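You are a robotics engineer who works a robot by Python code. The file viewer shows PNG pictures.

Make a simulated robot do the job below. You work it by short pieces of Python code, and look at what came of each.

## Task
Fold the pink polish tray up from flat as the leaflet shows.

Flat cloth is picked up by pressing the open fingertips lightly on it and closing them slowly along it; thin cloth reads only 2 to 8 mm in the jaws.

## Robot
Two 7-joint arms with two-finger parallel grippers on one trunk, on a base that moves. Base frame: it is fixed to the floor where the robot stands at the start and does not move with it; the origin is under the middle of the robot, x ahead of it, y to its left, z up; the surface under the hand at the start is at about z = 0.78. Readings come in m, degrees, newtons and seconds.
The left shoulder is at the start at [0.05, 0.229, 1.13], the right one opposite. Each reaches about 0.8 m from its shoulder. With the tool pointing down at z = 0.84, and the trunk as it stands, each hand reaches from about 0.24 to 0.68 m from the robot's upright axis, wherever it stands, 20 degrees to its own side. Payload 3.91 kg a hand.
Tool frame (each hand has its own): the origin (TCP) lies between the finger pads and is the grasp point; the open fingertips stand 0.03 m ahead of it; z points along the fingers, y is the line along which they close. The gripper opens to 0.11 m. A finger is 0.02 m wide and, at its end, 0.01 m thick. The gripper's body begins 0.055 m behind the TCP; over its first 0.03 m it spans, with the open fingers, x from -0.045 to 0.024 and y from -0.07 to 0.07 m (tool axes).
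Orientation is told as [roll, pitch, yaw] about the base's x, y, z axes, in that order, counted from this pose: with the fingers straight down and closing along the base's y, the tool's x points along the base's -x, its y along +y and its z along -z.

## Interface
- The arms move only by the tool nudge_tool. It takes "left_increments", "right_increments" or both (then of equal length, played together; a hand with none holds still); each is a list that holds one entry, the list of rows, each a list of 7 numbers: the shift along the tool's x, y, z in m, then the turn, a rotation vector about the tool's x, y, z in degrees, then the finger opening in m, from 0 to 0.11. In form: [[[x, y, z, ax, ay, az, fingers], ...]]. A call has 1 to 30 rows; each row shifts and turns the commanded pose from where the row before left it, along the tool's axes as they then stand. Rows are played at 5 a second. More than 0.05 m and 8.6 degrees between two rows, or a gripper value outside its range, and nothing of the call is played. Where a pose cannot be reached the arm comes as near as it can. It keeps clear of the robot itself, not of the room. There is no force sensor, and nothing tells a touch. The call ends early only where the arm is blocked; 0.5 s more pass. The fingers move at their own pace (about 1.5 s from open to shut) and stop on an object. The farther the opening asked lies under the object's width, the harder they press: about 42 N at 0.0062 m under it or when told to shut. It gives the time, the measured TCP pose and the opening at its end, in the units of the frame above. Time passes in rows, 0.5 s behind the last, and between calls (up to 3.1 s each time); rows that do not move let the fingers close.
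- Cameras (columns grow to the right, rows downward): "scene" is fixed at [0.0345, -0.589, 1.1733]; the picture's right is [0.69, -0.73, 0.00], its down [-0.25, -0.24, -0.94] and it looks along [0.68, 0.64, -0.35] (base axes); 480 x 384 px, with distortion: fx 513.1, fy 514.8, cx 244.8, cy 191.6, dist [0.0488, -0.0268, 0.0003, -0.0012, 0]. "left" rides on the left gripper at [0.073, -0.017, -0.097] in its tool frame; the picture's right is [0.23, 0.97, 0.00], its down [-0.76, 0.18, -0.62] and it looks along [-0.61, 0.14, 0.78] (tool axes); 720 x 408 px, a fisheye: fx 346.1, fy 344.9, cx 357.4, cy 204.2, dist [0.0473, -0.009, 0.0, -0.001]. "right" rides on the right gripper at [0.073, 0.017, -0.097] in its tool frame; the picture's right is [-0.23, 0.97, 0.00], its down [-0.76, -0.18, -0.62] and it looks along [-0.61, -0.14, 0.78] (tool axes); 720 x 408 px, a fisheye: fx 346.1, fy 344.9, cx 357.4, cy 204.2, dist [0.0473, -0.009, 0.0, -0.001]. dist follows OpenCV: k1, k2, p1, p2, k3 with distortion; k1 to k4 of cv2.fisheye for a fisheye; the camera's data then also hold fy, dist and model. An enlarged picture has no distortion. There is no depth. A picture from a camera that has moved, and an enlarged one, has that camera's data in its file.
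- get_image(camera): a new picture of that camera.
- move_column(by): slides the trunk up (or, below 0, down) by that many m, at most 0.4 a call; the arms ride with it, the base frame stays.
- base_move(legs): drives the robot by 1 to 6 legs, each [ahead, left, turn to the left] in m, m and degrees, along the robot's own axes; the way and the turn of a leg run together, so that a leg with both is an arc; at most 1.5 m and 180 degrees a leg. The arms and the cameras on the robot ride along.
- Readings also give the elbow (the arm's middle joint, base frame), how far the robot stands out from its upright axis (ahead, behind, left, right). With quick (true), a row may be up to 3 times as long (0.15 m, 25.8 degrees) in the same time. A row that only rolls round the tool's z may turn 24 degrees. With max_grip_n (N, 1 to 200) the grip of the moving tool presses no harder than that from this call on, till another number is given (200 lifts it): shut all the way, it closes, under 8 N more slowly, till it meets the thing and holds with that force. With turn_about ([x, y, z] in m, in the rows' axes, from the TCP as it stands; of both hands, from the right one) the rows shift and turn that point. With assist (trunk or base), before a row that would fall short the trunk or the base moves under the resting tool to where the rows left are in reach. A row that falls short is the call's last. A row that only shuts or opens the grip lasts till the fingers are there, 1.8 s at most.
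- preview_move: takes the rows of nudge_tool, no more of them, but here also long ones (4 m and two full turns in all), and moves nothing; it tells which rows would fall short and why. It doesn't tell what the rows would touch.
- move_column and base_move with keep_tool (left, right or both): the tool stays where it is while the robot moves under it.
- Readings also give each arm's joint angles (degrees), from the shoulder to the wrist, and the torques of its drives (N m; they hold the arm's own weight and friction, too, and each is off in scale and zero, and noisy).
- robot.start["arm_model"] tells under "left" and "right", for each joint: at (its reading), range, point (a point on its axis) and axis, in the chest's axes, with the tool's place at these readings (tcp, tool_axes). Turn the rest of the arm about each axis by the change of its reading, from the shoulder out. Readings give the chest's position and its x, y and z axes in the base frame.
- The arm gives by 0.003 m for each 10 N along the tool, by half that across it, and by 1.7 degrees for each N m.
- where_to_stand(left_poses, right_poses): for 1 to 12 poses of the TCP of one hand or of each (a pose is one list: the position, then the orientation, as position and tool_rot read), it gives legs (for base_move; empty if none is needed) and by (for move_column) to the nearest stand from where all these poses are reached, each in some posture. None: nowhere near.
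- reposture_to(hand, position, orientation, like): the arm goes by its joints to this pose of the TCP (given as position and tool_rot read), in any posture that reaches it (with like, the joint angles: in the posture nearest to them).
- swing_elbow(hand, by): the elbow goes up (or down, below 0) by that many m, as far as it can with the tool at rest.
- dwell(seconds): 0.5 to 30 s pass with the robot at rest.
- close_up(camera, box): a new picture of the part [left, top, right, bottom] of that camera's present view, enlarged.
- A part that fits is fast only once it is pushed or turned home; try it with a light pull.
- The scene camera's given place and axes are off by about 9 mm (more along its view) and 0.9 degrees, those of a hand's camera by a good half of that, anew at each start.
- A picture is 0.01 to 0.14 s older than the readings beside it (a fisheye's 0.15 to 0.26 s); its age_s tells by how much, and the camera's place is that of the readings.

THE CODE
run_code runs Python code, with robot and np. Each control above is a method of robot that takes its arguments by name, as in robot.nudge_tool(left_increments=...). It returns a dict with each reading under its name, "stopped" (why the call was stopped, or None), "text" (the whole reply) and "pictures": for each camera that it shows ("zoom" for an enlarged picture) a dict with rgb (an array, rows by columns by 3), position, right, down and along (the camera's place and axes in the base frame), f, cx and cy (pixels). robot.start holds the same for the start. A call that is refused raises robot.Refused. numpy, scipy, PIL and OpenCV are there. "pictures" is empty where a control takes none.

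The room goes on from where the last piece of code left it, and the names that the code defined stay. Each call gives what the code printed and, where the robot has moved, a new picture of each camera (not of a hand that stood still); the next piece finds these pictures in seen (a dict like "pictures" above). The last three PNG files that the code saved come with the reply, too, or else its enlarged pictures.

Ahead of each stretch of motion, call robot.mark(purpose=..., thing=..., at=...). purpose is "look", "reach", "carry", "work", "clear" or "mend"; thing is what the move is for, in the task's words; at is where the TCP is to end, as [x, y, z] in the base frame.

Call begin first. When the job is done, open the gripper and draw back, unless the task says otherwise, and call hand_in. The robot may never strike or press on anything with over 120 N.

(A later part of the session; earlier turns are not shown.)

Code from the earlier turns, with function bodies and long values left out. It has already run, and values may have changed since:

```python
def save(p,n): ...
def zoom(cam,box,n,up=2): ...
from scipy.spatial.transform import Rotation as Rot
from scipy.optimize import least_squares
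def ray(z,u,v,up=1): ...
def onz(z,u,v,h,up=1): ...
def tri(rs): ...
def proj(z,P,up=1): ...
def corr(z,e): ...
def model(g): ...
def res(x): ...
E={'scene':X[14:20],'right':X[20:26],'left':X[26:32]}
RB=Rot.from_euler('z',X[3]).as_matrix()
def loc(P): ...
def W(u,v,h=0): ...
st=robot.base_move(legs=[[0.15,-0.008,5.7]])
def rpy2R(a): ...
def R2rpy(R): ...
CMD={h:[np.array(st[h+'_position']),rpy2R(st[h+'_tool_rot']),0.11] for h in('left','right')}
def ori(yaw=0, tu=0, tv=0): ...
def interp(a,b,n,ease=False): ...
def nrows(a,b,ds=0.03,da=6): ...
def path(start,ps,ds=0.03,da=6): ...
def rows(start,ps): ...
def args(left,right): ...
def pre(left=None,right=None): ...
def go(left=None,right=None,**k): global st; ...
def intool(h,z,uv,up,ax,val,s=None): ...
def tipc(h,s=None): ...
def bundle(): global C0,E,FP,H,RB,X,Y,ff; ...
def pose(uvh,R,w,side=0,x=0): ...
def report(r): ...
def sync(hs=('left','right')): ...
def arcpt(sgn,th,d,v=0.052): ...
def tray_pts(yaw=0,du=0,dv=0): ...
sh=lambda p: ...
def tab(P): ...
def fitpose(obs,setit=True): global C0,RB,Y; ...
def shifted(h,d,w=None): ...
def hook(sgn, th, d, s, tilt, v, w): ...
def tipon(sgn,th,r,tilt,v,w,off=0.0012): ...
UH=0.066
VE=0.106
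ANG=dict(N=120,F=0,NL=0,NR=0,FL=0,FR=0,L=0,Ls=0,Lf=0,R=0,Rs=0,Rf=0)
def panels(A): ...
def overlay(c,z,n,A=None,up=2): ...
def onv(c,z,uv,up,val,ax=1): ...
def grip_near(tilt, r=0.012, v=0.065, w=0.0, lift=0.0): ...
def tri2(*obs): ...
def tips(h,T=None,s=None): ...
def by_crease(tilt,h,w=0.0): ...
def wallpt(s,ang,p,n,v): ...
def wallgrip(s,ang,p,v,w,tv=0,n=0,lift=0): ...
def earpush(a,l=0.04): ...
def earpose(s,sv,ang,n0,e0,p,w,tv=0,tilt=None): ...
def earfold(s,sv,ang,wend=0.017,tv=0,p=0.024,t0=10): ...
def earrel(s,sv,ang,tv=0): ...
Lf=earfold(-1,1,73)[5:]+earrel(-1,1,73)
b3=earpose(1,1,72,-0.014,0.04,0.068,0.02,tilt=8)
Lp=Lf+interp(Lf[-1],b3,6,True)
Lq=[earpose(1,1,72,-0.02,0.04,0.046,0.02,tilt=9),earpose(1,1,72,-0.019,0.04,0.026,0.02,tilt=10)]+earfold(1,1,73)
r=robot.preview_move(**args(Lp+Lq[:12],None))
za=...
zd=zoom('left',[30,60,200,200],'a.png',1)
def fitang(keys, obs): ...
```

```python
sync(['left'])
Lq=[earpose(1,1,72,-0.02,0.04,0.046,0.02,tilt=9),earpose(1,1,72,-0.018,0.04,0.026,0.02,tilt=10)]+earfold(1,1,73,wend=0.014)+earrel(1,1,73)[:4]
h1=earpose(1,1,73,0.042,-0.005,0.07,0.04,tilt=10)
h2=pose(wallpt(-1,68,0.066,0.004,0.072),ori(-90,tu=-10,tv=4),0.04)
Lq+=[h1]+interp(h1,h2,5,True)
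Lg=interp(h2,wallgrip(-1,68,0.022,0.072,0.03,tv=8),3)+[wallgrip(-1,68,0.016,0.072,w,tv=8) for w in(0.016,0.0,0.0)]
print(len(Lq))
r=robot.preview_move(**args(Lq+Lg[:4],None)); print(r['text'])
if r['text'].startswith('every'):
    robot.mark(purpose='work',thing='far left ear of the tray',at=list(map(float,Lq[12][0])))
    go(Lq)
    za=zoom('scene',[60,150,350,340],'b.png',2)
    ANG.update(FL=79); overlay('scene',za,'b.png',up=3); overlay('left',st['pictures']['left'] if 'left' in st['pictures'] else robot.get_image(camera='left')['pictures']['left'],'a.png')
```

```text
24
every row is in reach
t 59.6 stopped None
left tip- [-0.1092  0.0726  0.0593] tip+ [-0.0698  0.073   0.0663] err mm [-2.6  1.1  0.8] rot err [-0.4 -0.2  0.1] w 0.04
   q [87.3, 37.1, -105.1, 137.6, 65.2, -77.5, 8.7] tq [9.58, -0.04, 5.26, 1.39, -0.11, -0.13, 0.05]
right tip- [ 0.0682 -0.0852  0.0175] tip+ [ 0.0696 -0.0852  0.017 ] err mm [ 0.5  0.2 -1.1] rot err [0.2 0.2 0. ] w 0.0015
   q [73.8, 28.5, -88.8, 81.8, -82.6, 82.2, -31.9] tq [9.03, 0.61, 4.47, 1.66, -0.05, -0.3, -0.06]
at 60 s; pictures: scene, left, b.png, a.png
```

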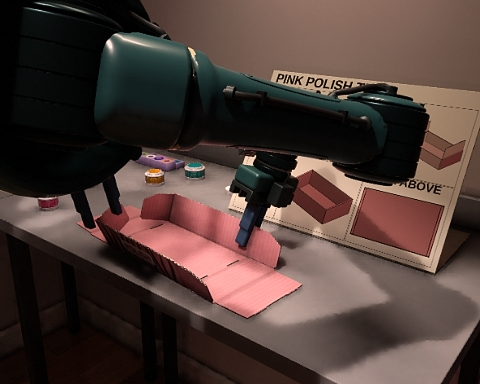

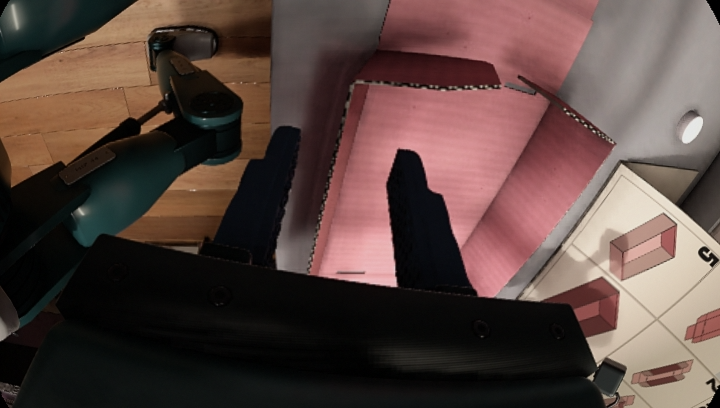

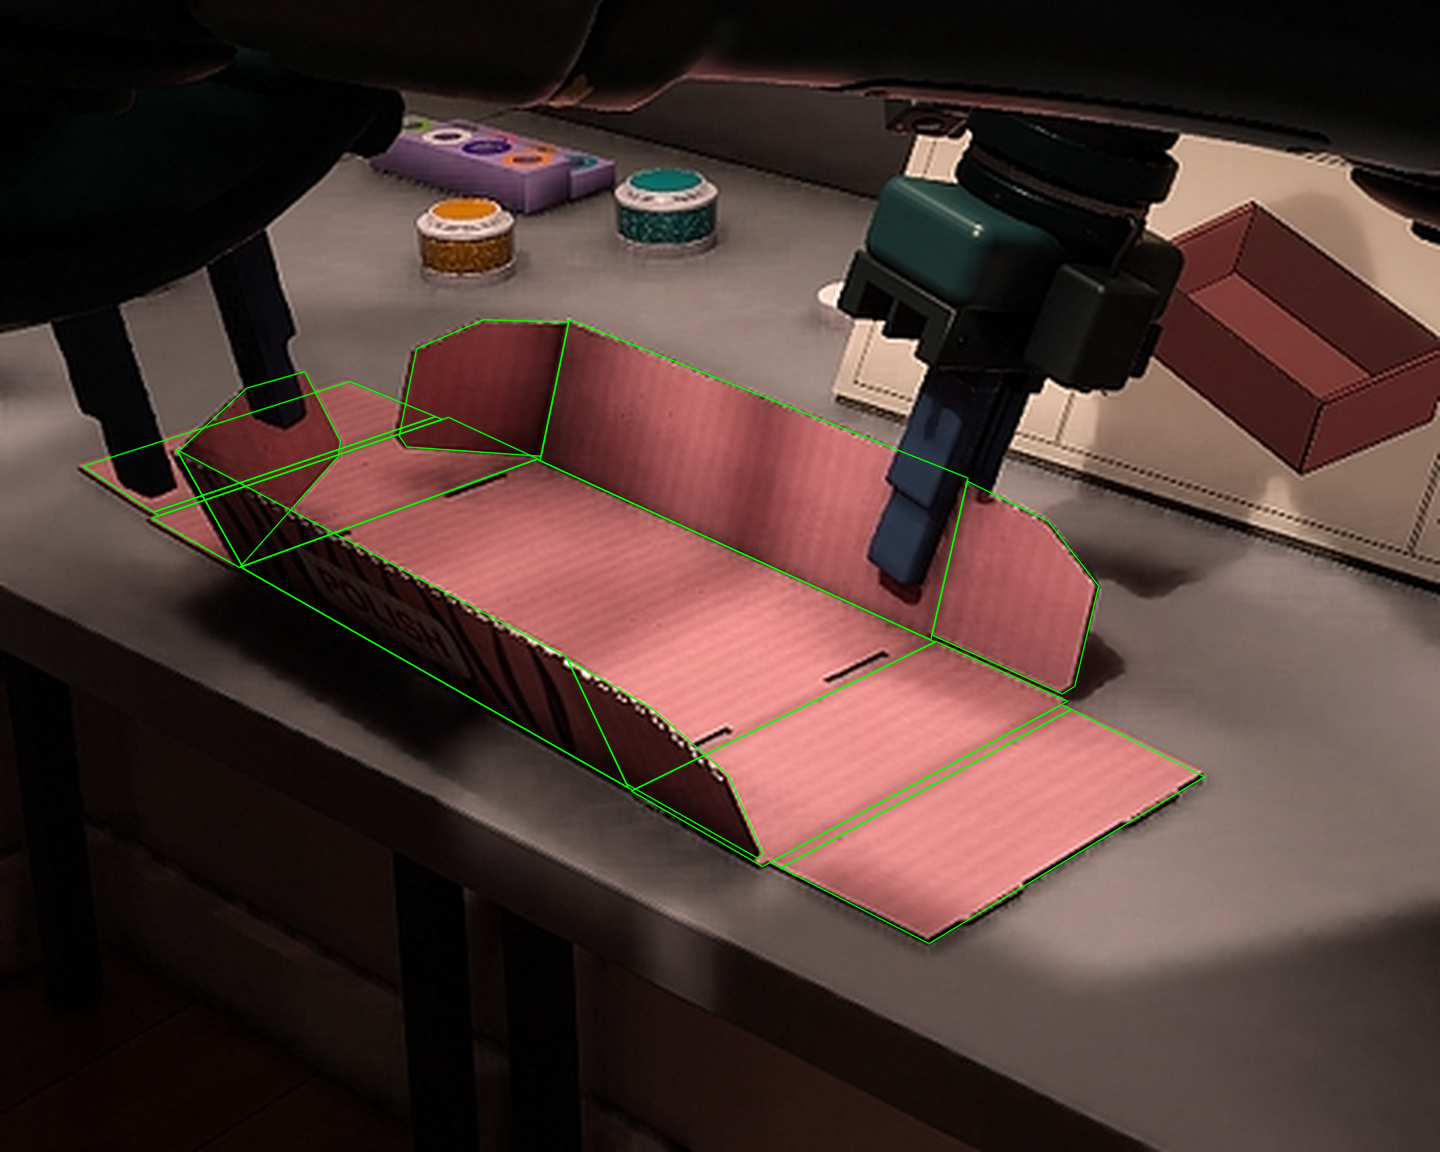

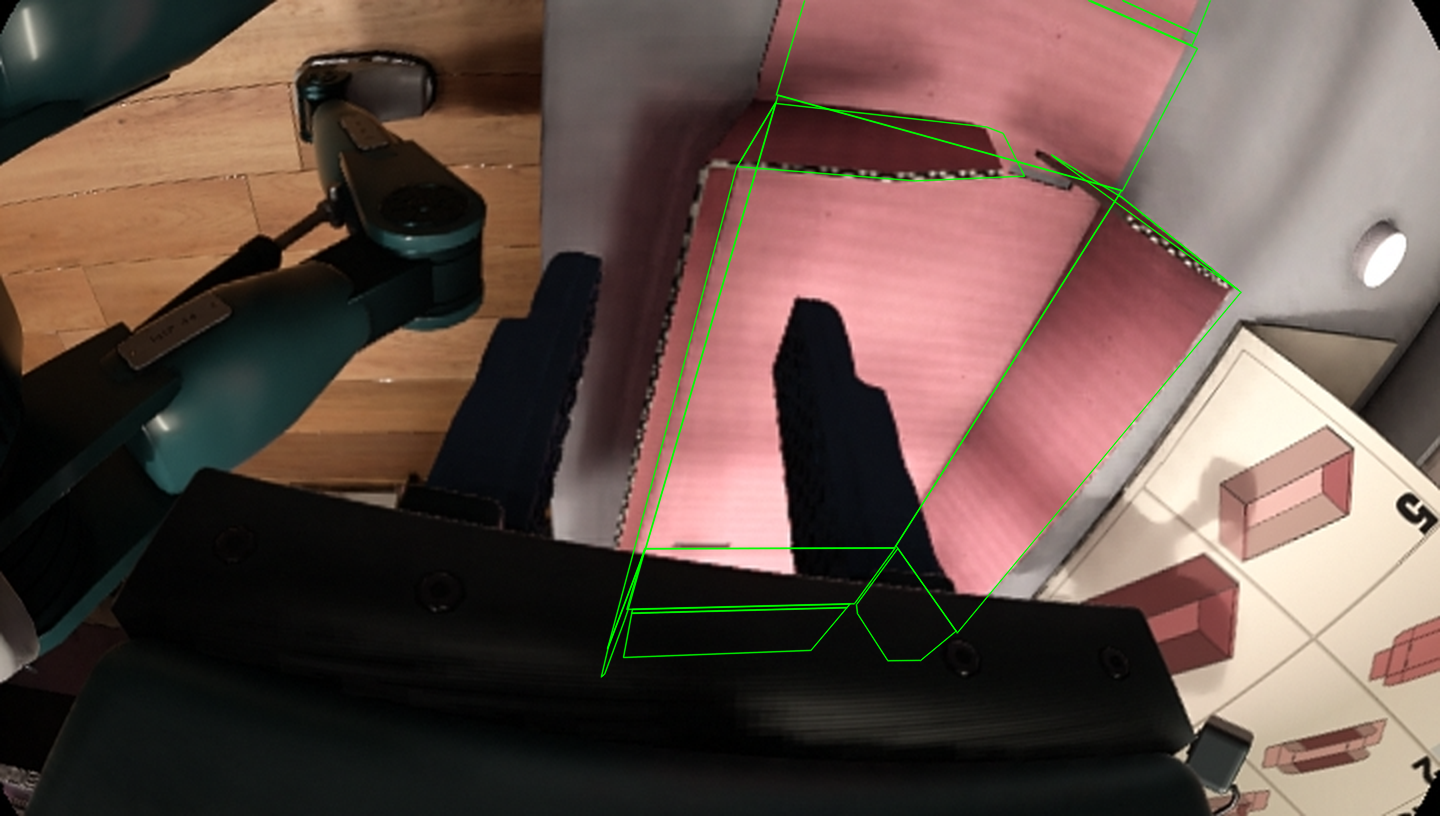

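```python
def fresh(c): return robot.get_image(camera=c)['pictures'][c]
overlay('left',fresh('left'),'a.png')
sync(['left'])
Lg=interp(CMD['left'],wallgrip(-1,68,0.022,0.074,0.03,tv=8),3)+[wallgrip(-1,68,0.016,0.074,w,tv=8) for w in(0.016,0.0,0.0)]
TV=-12
r0=wallgrip(1,72.5,0.022,-0.0855,0.014,tv=-10)
Rp=[CMD['right']]*5+[r0,wallgrip(1,72.5,0.04,-0.098,0.02,tv=TV),wallgrip(1,72.5,0.062,-0.118,0.02,tv=TV),earpose(1,-1,72,-0.006,0.034,0.066,0.02,TV,14),earpose(1,-1,72,-0.019,0.04,0.052,0.02,TV,11),earpose(1,-1,72,-0.018,0.04,0.028,0.02,TV,10)]
Rf=earfold(1,-1,73,wend=0.014,tv=TV,p=0.026)+earrel(1,-1,73,TV)
r=robot.preview_move(**args(Lg,Rp+Rf)); print(len(Rp+Rf),r['text'])
```

```text
28 every row is in reach
at 60 s; pictures: scene, a.png
```

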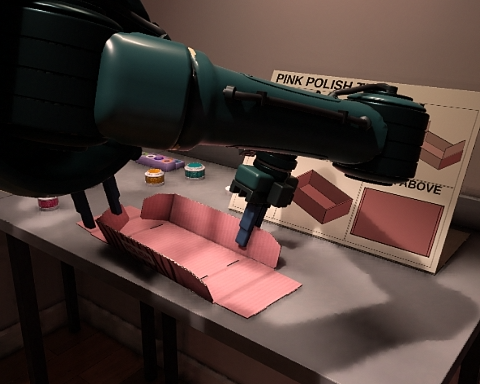

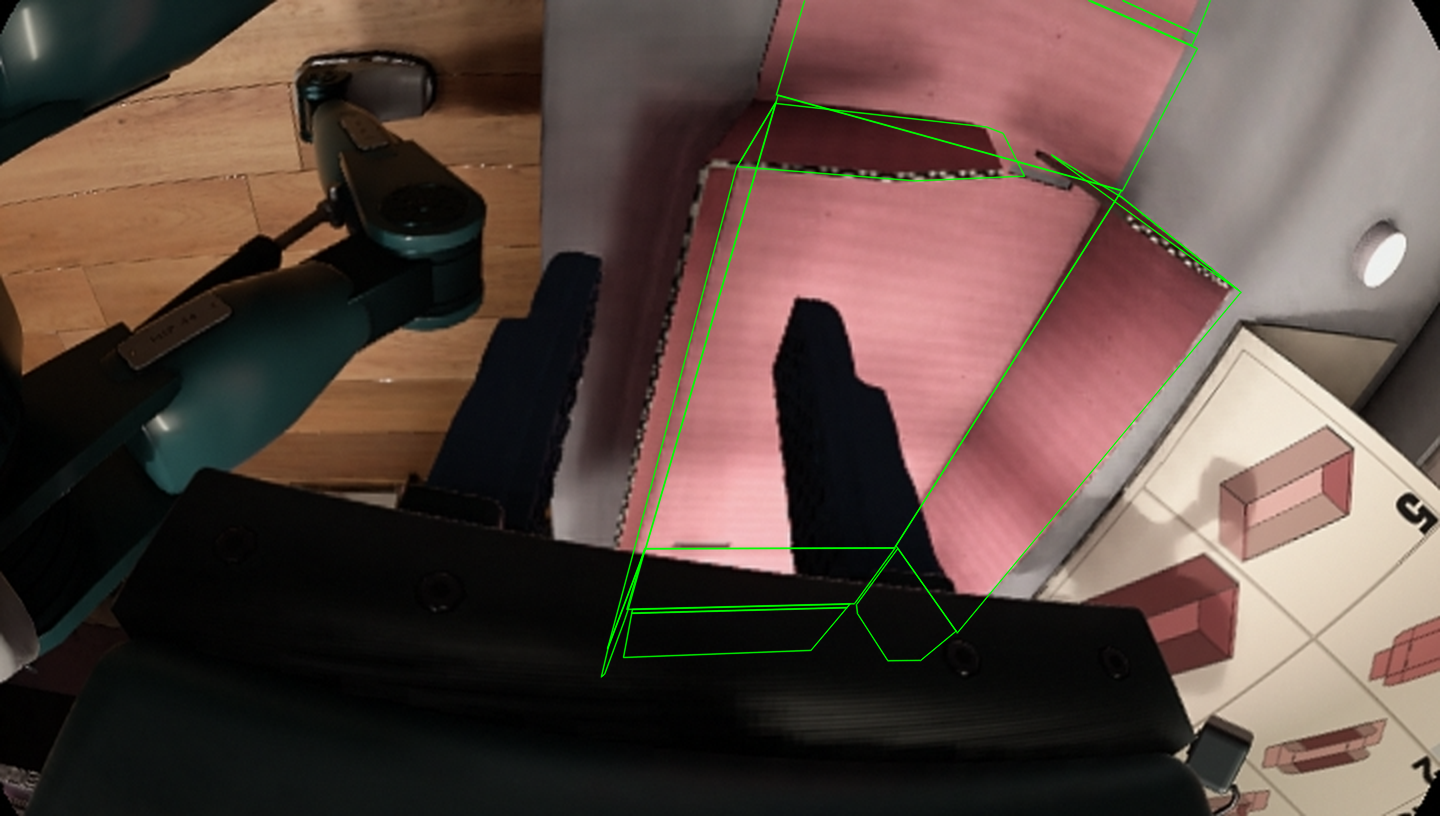

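```python
robot.mark(purpose='work',thing='far right ear of the tray',at=list(map(float,Rf[11][0])))
go(Lg,Rp+Rf)
za=zoom('scene',[60,150,350,340],'b.png',2)
ANG.update(FR=79); overlay('scene',za,'b.png',up=3)
```

```text
t 67.1 stopped None
left tip- [-0.0725  0.0734  0.0142] tip+ [-0.0714  0.0734  0.0147] err mm [ 0.2 -0.7  0.4] rot err [0.1 0.3 0.1] w 0.0012
   q [78.9, 38.9, -113.8, 137.8, 37.1, -73.1, 13.4] tq [8.11, 1.19, 3.61, 1.68, -0.12, -0.18, -0.05]
right tip- [ 0.0551 -0.1205  0.0754] tip+ [ 0.0874 -0.1205  0.0656] err mm [ 1.  -0.4 -0.6] rot err [-0.1 -0.1  0.1] w 0.0337
   q [78.0, 36.6, -86.2, 89.1, -78.9, 85.2, -31.8] tq [9.61, 0.53, 5.01, 1.53, 0.22, -0.07, -0.03]
at 67 s; pictures: scene, right, left, b.png
```

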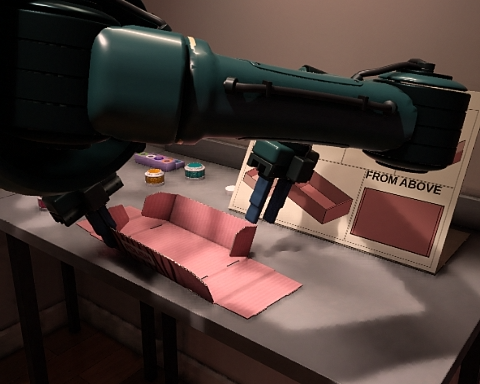

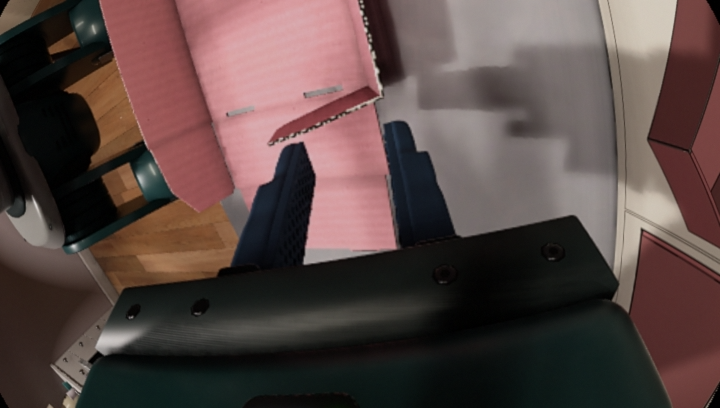

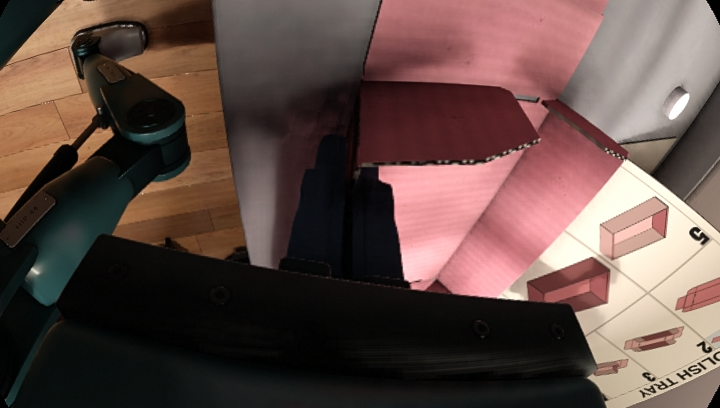

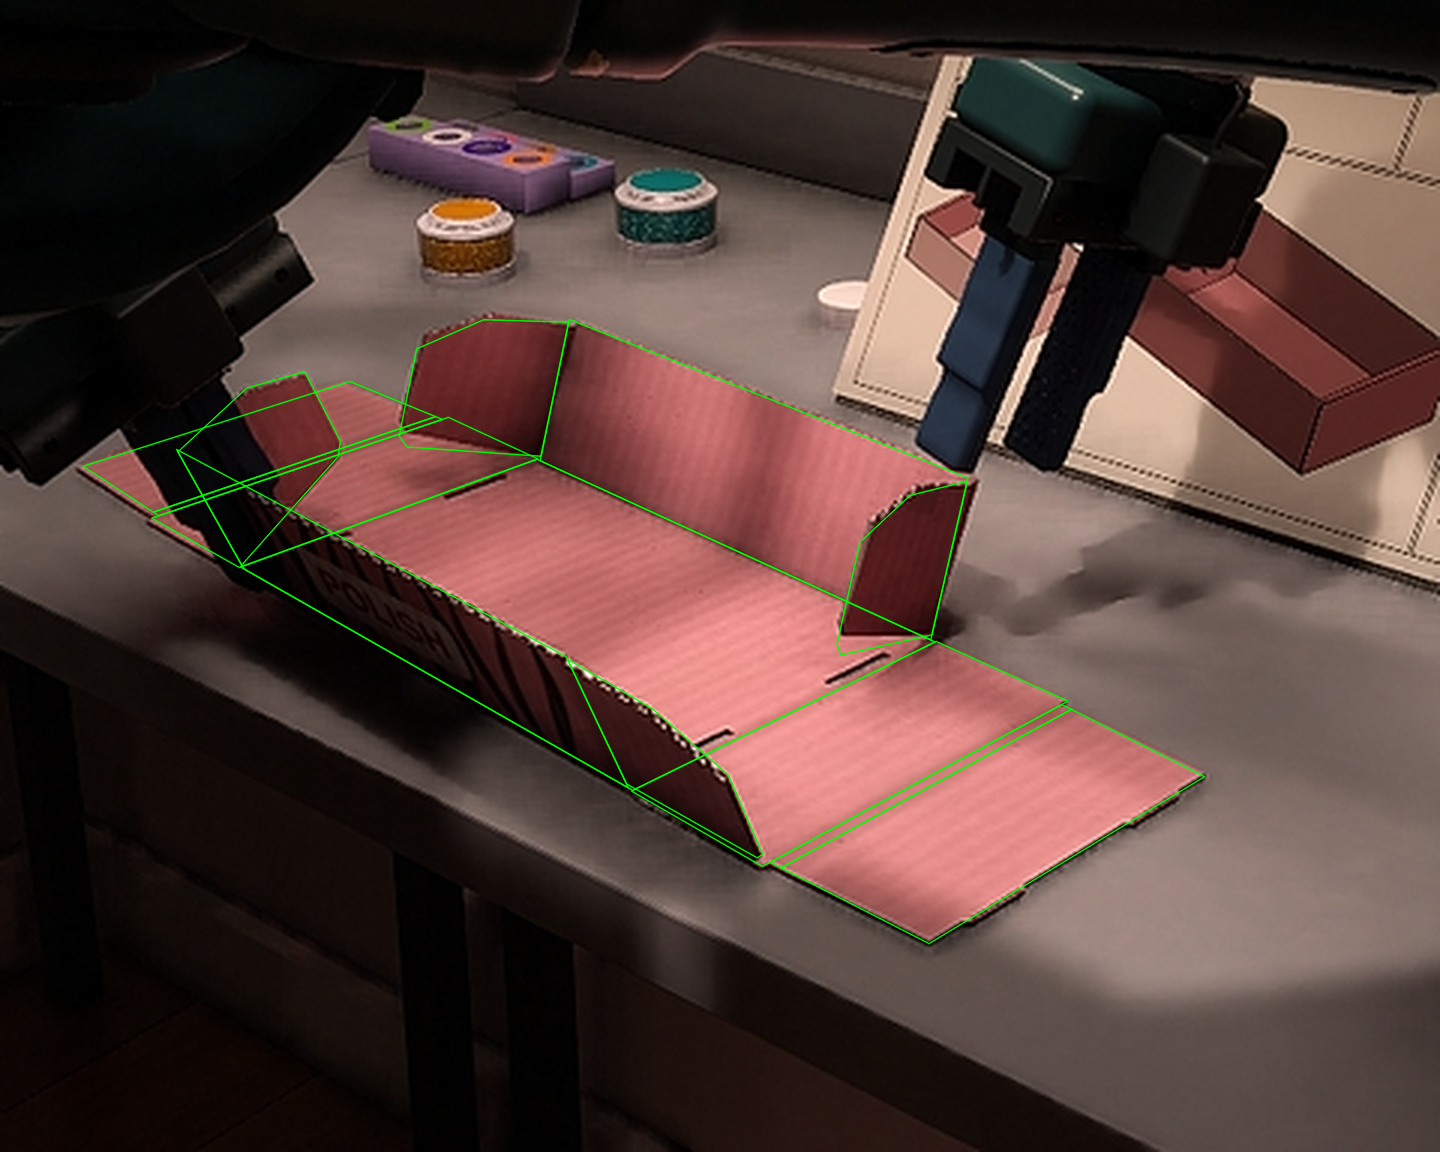

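```python
ANG.update(F=68.5,FR=78,FL=78)
sync(['right'])
a3=earpose(-1,-1,68,-0.012,0.038,0.068,0.022,TV,7); a4=earpose(-1,-1,68,-0.021,0.04,0.048,0.02,TV,9); a5=earpose(-1,-1,68,-0.019,0.04,0.028,0.02,TV,11)
m1=pose((0.0,-0.135,0.078),ori(-90,tu=2,tv=TV),0.026)
Rp=interp(CMD['right'],m1,3)+interp(m1,a3,4)+[a4,a5]
Rf=earfold(-1,-1,68,wend=0.014,tv=TV,p=0.026,t0=13)+earrel(-1,-1,68,TV)
r=robot.preview_move(**args(None,Rp+Rf)); print(len(Rp+Rf),r['text'])
if r['text'].startswith('every'):
    robot.mark(purpose='work',thing='near right ear of the tray',at=list(map(float,Rf[11][0])))
    go(None,Rp+Rf)
    za=zoom('scene',[60,150,350,340],'b.png',2)
    ANG.update(NR=78); overlay('scene',za,'b.png',up=3)
```

```text
26 right hand would fall short: row 7, 26 (row 7: joint 4 at its end (1 is at the shoulder); short by 0.024 m and 2.0 degrees; the last pose is in reach with the trunk moved by 0.1 m; with assist the robot looks for a place from which the rows are in reach)
at 67 s; pictures: scene
```

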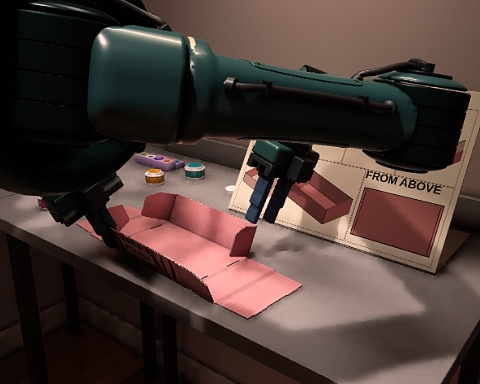

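```python
robot.mark(purpose='reach',thing='near right ear of the tray',at=list(map(float,a5[0])))
st=robot.move_column(by=0.08,keep_tool='both'); report(st); print(st['chest position'],st['right_elbow'],st['left_elbow'])
sync()
a3=earpose(-1,-1,68,-0.012,0.038,0.068,0.022,-6,4); a4=earpose(-1,-1,68,-0.022,0.04,0.048,0.02,-9,7); a5=earpose(-1,-1,68,-0.02,0.04,0.028,0.02,TV,10)
m1=pose((0.0,-0.135,0.078),ori(-90,tu=4,tv=-8),0.026)
Rp=interp(CMD['right'],m1,3)+interp(m1,a3,4)+[a4,a5]
rel=[earpose(-1,-1,68,n0,e0,p,w,TV,tl) for n0,e0,p,w,tl in[(.024,-.037,.028,.028,22),(.032,-.027,.032,.04,20),(.037,-.012,.042,.048,16),(.038,0.004,.056,.05,11),(.038,.022,.064,.05,6)]]
Rf=earfold(-1,-1,68,wend=0.014,tv=TV,p=0.026,t0=12)+rel
r=robot.preview_move(**args(None,Rp+Rf)); print(len(Rp+Rf),r['text'])
```

```text
t 69.0 stopped None
left tip- [-0.0731  0.073   0.0141] tip+ [-0.072   0.073   0.0146] err mm [-0.6 -0.9  0.2] rot err [-0.1 -0.1 -0. ] w 0.0012
   q [69.7, 36.6, -119.5, 127.9, 24.5, -66.9, 15.2] tq [7.45, 1.36, 2.59, 2.25, 0.31, -0.07, -0.01]
right tip- [ 0.0549 -0.1204  0.0756] tip+ [ 0.0872 -0.1204  0.0658] err mm [-0.2  0.1  0.2] rot err [0. 0. 0.] w 0.0337
   q [71.6, 34.3, -90.2, 83.7, -83.0, 77.9, -36.2] tq [9.81, 0.49, 5.21, 1.81, 0.27, 0.0, -0.05]
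[0.1508, -0.0005, 1.2093] [0.4894, -0.3546, 1.1274] [0.3978, 0.4241, 1.111]
26 every row is in reach
at 69 s; pictures: scene
```

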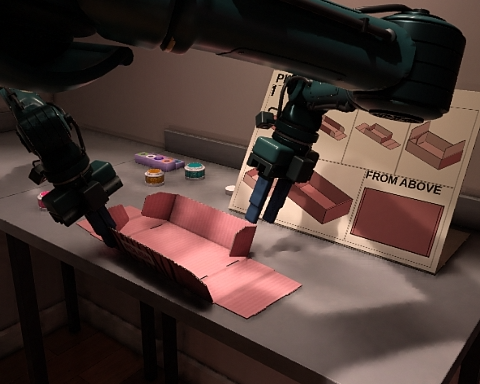

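```python
robot.mark(purpose='work',thing='near right ear of the tray',at=list(map(float,Rf[11][0])))
go(None,Rp+Rf)
za=zoom('scene',[60,150,350,340],'b.png',2)
ANG.update(NR=78); overlay('scene',za,'b.png',up=3)
```

```text
t 74.8 stopped None
left tip- [-0.0733  0.0734  0.0142] tip+ [-0.0722  0.0734  0.0147] err mm [-0.2  0.4  0.1] rot err [ 0.   0.1 -0. ] w 0.0012
   q [69.5, 36.6, -119.6, 127.7, 24.4, -66.7, 15.2] tq [7.19, 0.82, 2.88, 2.3, 0.15, -0.01, 0.01]
right tip- [-0.104  -0.1252  0.0687] tip+ [-0.054  -0.1253  0.0739] err mm [0.6 0.7 1.1] rot err [0.2 0.  0. ] w 0.0502
   q [64.8, 49.4, -99.0, 135.0, -129.0, 71.0, 5.7] tq [5.01, 0.56, 3.55, 4.22, -0.27, -0.16, 0.0]
at 75 s; pictures: scene, right, b.png
```

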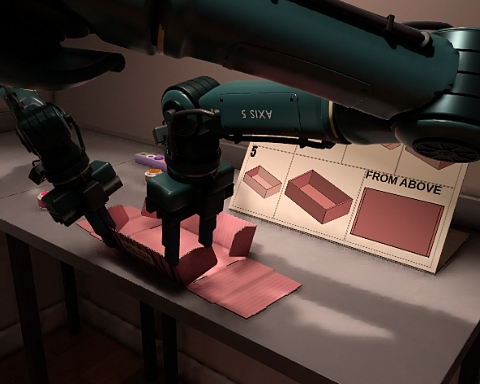

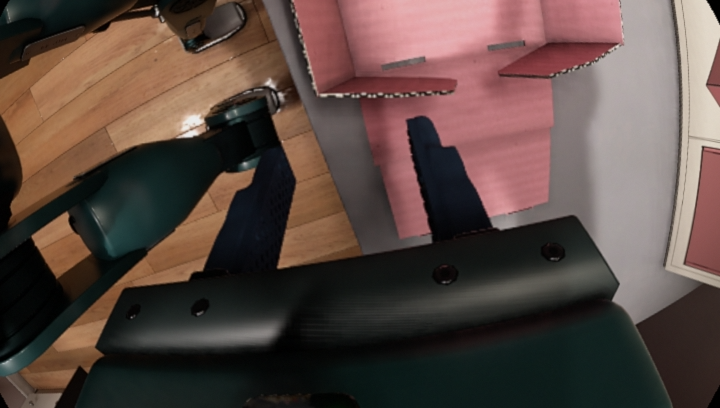

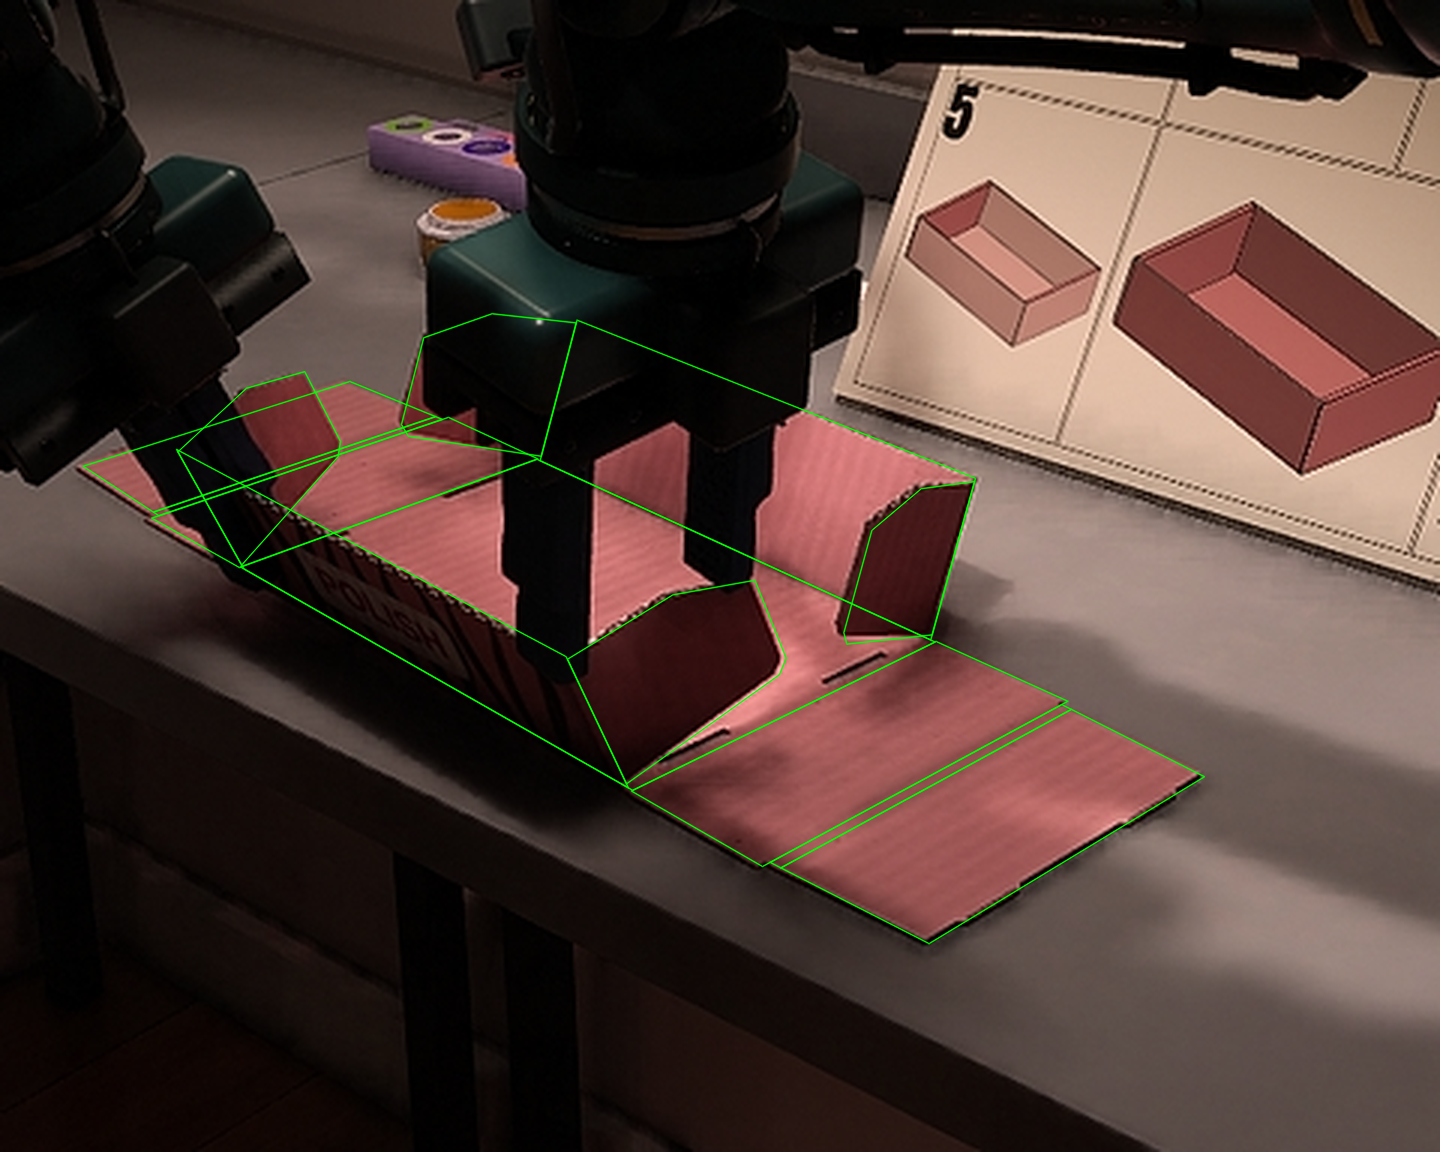

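```python
def endpose(sv,o,h,tau,w,which=0,u=0.0):
    # point (o outwards from the end crease, h) is the pad tip of: +1 inner/upper finger, -1 outer/lower finger, 0 middle
    return pose((u,sv*(VE+o),h),ori(0,tv=sv*tau),w,-sv*which)
def about(c,P,rv,d=(0,0,0),w=None):
    R=RB@Rot.from_rotvec(np.radians(rv)).as_matrix()@RB.T; P=W(*P)
    return [P+R@(c[0]-P)+RB@np.array(d,float),R@c[1],c[2] if w is None else w]
sync()
Lhome=CMD['left']
Llift=about(about(Lhome,(-UH,0.074,0),(0,-18.5,0)),(0,0.074,0),(-2.5,0,0),(0,0,0.02))
m1=pose((-0.04,-0.2,0.068),ori(-42,tu=-2,tv=-28),0.02)
e0=endpose(-1,0.14,0.022,45,0.0); e1=endpose(-1,0.134,0.0095,45,0.0)
Rp=interp(CMD['right'],m1,7)+interp(m1,e0,7)+[e1,e1]
Lp=[Lhome]*10+interp(Lhome,Llift,5,True)
later=[endpose(-1,0.06,0.065,55,0.03,1),endpose(-1,0.012,0.076,65,0.06,1),endpose(-1,0.001,0.045,30,0.042,-1),endpose(-1,0.001,0.015,0,0.006,-1)]
r=robot.preview_move(**args(Lp,Rp+later)); print(r['text']); print(max(np.linalg.norm(x[3:6]) for x in rows(CMD['right'],Rp)))
```

```text
every row is in reach
6.968042074296595
at 75 s; pictures: scene
```

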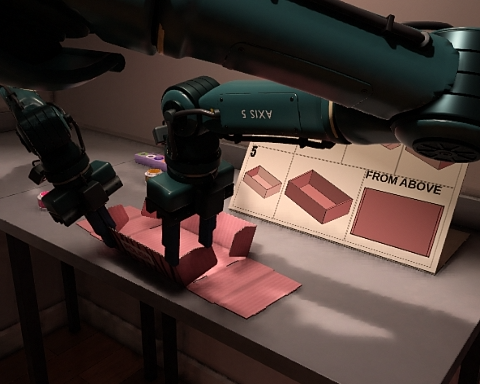

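```python
robot.mark(purpose='reach',thing='right end wall and flap of the tray',at=list(map(float,e1[0])))
go(Lp,Rp)
za=zoom('scene',[90,170,400,350],'b.png',3)
zr_=zoom('right',[250,0,720,260],'a.png',2)
```

```text
t 78.8 stopped None
left tip- [-0.0772  0.0732  0.0311] tip+ [-0.0763  0.0732  0.0318] err mm [ 0.4 -0.8  0. ] rot err [ 0.3  0.3 -0.1] w 0.0012
   q [60.8, 38.3, -124.0, 132.6, -7.3, -77.6, 23.9] tq [7.25, 0.71, 3.54, 3.6, -0.72, -0.3, 0.0]
right tip- [-0.0011 -0.242   0.0072] tip+ [-0.0011 -0.242   0.0072] err mm [-1.1 -2.1 -2.3] rot err [0.1 0.  0.1] w 0.0
   q [8.7, 62.1, -37.7, 97.9, -74.7, 54.1, -173.3] tq [4.61, 6.54, 4.18, 4.22, 0.38, -0.2, 0.0]
at 79 s; pictures: scene, right, left, b.png, a.png
```

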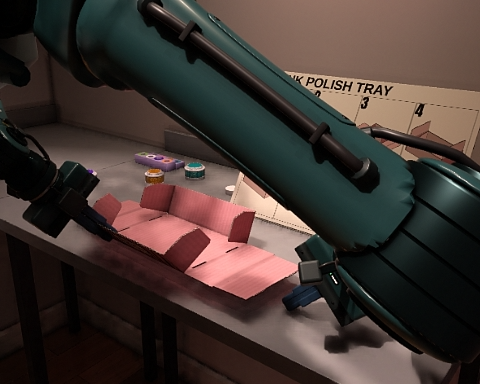

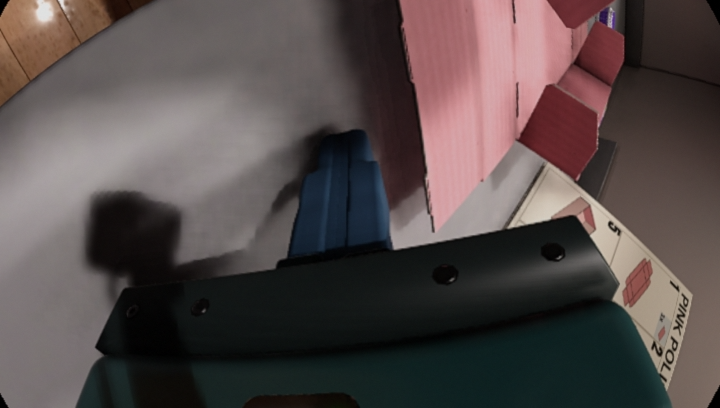

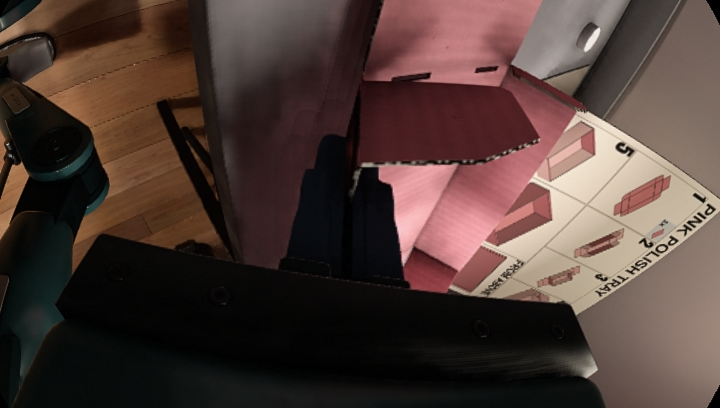

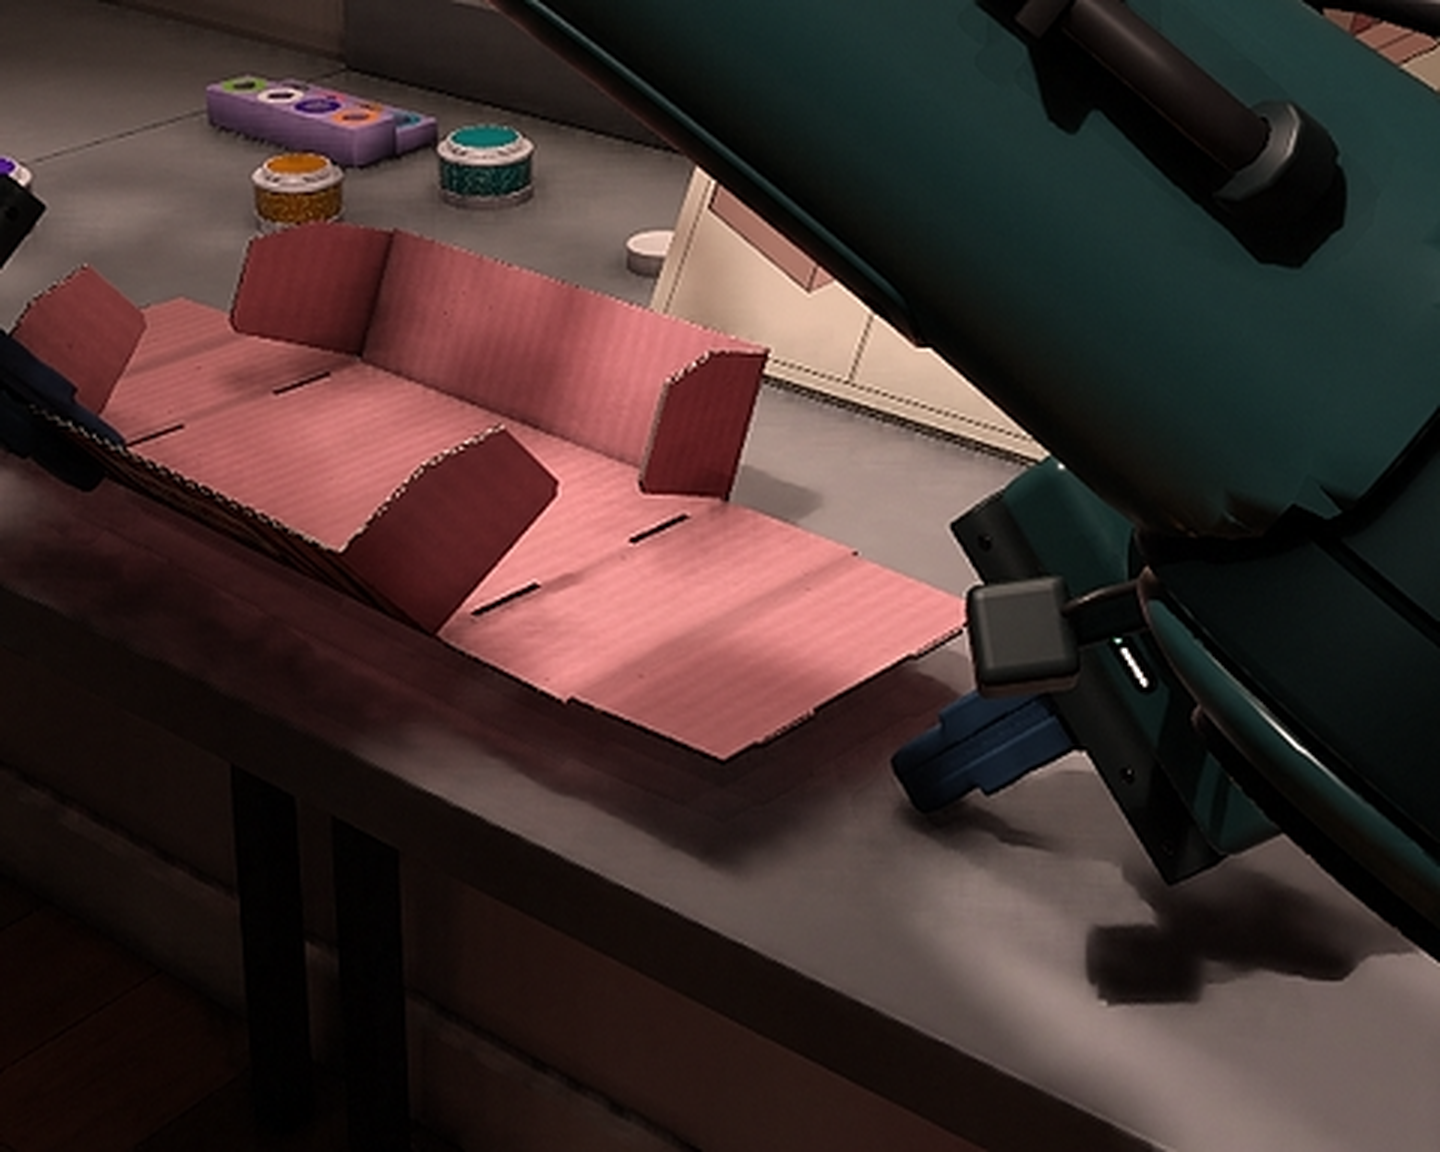

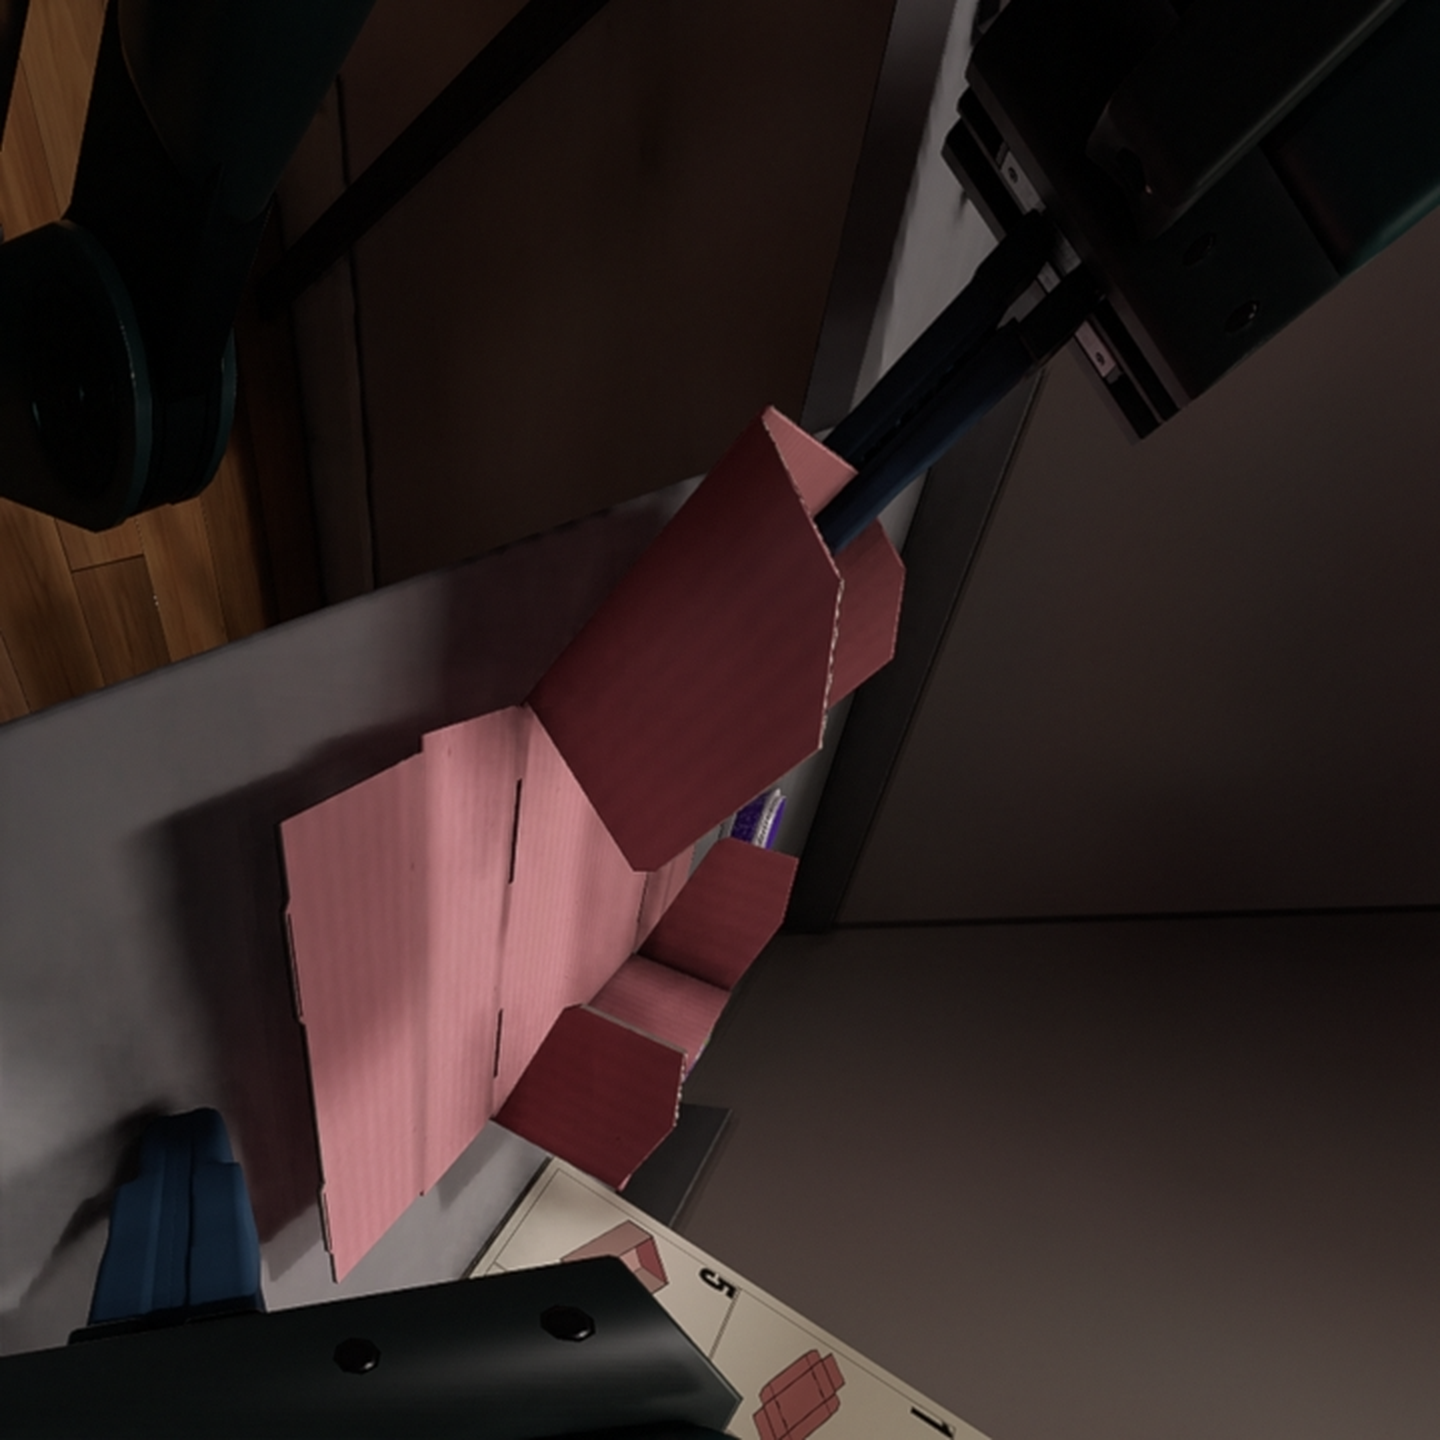

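```python
print(st['text'])
AM=robot.start['arm_model']
def fk(h,q,s=None):
    s=s or st; m=AM[h]; R=np.eye(3); t=np.zeros(3); pts=[]
    for i in range(7):
        p=np.array(m['point'][i]); a=np.array(m['axis'][i]); a=a/np.linalg.norm(a)
        pts.append(R@p+t)
        Ri=Rot.from_rotvec(a*np.radians(q[i]-m['at'][i])).as_matrix()
        t=R@(p-Ri@p)+t; R=R@Ri
    Rc=np.array(s['chest axes']).T; pc=np.array(s['chest position'])
    return pc+Rc@(R@np.array(m['tcp'])+t), Rc@R@np.array(m['tool_axes']).T, [pc+Rc@p for p in pts]
p,R,pts=fk('right',st['right_joint angles']); print(p,pts[3],tab(pts[3]),tab(pts[5]))
def ik(h,T,q0,elz=None):
    def res(q):
        p,R,pts=fk(h,q); r=list((p-T[0])*1000)+list(np.degrees(Rot.from_matrix(R@T[1].T).as_rotvec())*3)
        if elz is not None: r.append((pts[3][2]-elz)*100)
        return np.array(r+list((q-q0)*1e-3))
    f=least_squares(res,np.array(q0,float)); return f.x,np.abs(f.fun[:7]).max(),fk(h,f.x)[2]
for T in [CMD['right']]+later:
    print('--')
    for ez in (0.88,0.92,0.96,1.0,1.05,1.1):
        q,e,pts=ik('right',T,st['right_joint angles'],ez); print(ez,q.round(),round(e,2),tab(pts[3]))
```

```text
time: 78.8
left_position: [0.4343, 0.1228, 0.8339]
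left_tool_rot: [40.7, -8.4, -95.2]
left_width: 0.0012
left_joint angles: [60.8, 38.3, -124.0, 132.6, -7.3, -77.6, 23.9]
left_joint torques: [7.25, 0.71, 3.54, 3.6, -0.72, -0.3, 0.0]
left_elbow: [0.3742, 0.4339, 1.0748]
right_position: [0.5325, -0.2221, 0.8082]
right_tool_rot: [45.1, 0.0, 0.2]
right_width: 0.0
right_joint angles: [8.7, 62.1, -37.7, 97.9, -74.7, 54.1, -173.3]
right_joint torques: [4.61, 6.54, 4.18, 4.22, 0.38, -0.2, 0.0]
right_elbow: [0.2873, -0.4848, 1.0613]
left joints allow a turn about the tool's z of: [220.0, -220.0]
right joints allow a turn about the tool's z of: [350.0, 0.0]
trunk travel left (down, up): [-0.43, 0.073]
robot x, y, heading: [0.1503, 0.0017, 5.4]
stands out: [0.401, 0.295, 0.478, 0.568]
chest position: [0.1496, -0.001, 1.2099]
chest axes: [[0.9951, 0.0984, 0.0001], [-0.0984, 0.9951, 0.0001], [0.0, -0.0001, 1.0]]
[ 0.5325 -0.2228  0.8096] [ 0.2873 -0.487   1.0581] [-0.3369 -0.5028  0.2812] [-0.0789 -0.3993  0.1668]
--
0.88 [   3.    2.   28.   98. -134.  115. -188.] 2.19 [-0.3393 -0.2539  0.1249]
0.92 [  -3.   20.   12.   98. -114.   98. -176.] 0.0 [-0.3733 -0.346   0.1431]
0.96 [  -5.   37.   -2.   98.  -99.   81. -171.] 0.0 [-0.3774 -0.4189  0.183 ]
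1.0 [  -3.   49.  -15.   98.  -89.   69. -170.] 0.0 [-0.3658 -0.4632  0.223 ]
1.05 [   7.   60.  -34.   98.  -77.   56. -172.] 0.0 [-0.3404 -0.4985  0.273 ]
1.1 [  29.   69.  -66.   98.  -63.   44. -178.] 0.0 [-0.3057 -0.5166  0.323 ]
--
0.88 [   2.    1.   22.  103. -122.  112. -177.] 2.07 [-0.3475 -0.2455  0.1237]
0.92 [  -3.   21.    5.  103. -104.   92. -168.] 0.0 [-0.3719 -0.346   0.1431]
0.96 [  -3.   37.   -8.  103.  -91.   75. -166.] 0.0 [-0.3679 -0.4188  0.183 ]
1.0 [   1.   49.  -21.  103.  -81.   63. -167.] 0.0 [-0.3521 -0.4623  0.223 ]
1.05 [  13.   60.  -41.  103.  -69.   50. -171.] 0.0 [-0.3238 -0.4958  0.273 ]
1.1 [  36.   67.  -73.  103.  -53.   39. -180.] 0.0 [-0.2885 -0.5118  0.323 ]
--
0.88 [  -0.   -0.   18.   98. -114.  104. -178.] 1.98 [-0.357  -0.2402  0.1229]
0.92 [  -3.   21.   -2.   98.  -95.   83. -172.] 0.0 [-0.3717 -0.346   0.1431]
0.96 [  -0.   37.  -18.   98.  -80.   66. -173.] 0.0 [-0.3568 -0.418   0.183 ]
1.0 [   7.   49.  -34.   98.  -67.   53. -177.] 0.0 [-0.3319 -0.4593  0.223 ]
1.05 [  24.   58.  -60.   98.  -48.   42. -188.] 0.0 [-0.2934 -0.488   0.273 ]
1.1 [  50.   61.  -95.   98.  -22.   34. -206.] 0.0 [-0.2483 -0.4959  0.323 ]
--
0.88 [   5.   -0.   -6.  114. -149.  108. -155.] 2.25 [-0.3303 -0.2296  0.1255]
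0.92 [   9.   18.  -21.  114. -133.   96. -140.] 0.0 [-0.3097 -0.3251  0.1431]
0.96 [  18.   33.  -36.  114. -123.   83. -129.] 0.0 [-0.2792 -0.3922  0.183 ]
1.0 [  27.   41.  -50.  114. -116.   72. -123.] 0.0 [-0.2522 -0.4278  0.223 ]
1.05 [  42.   48.  -69.  114. -111.   61. -118.] 0.0 [-0.2206 -0.4515  0.273 ]
1.1 [  59.   50.  -89.  114. -106.   49. -113.] 0.0 [-0.1908 -0.4593  0.323 ]
--
0.88 [   9.   -4.  -22.  105. -180.  115. -152.] 2.75 [-0.3086 -0.2079  0.1306]
0.92 [  16.   10.  -35.  105. -161.  112. -135.] 0.0 [-0.2725 -0.2791  0.1431]
0.96 [  29.   23.  -52.  105. -143.  104. -118.] 0.0 [-0.224  -0.3408  0.183 ]
1.0 [  40.   29.  -67.  105. -132.   96. -109.] 0.0 [-0.1892 -0.3685  0.223 ]
1.05 [  54.   32.  -83.  105. -123.   86. -102.] 0.0 [-0.1537 -0.3829  0.273 ]
1.1 [  67.   32.  -99.  105. -115.   75.  -96.] 0.0 [-0.1245 -0.3818  0.323 ]
at 79 s; pictures: none, as the robot has not moved
```

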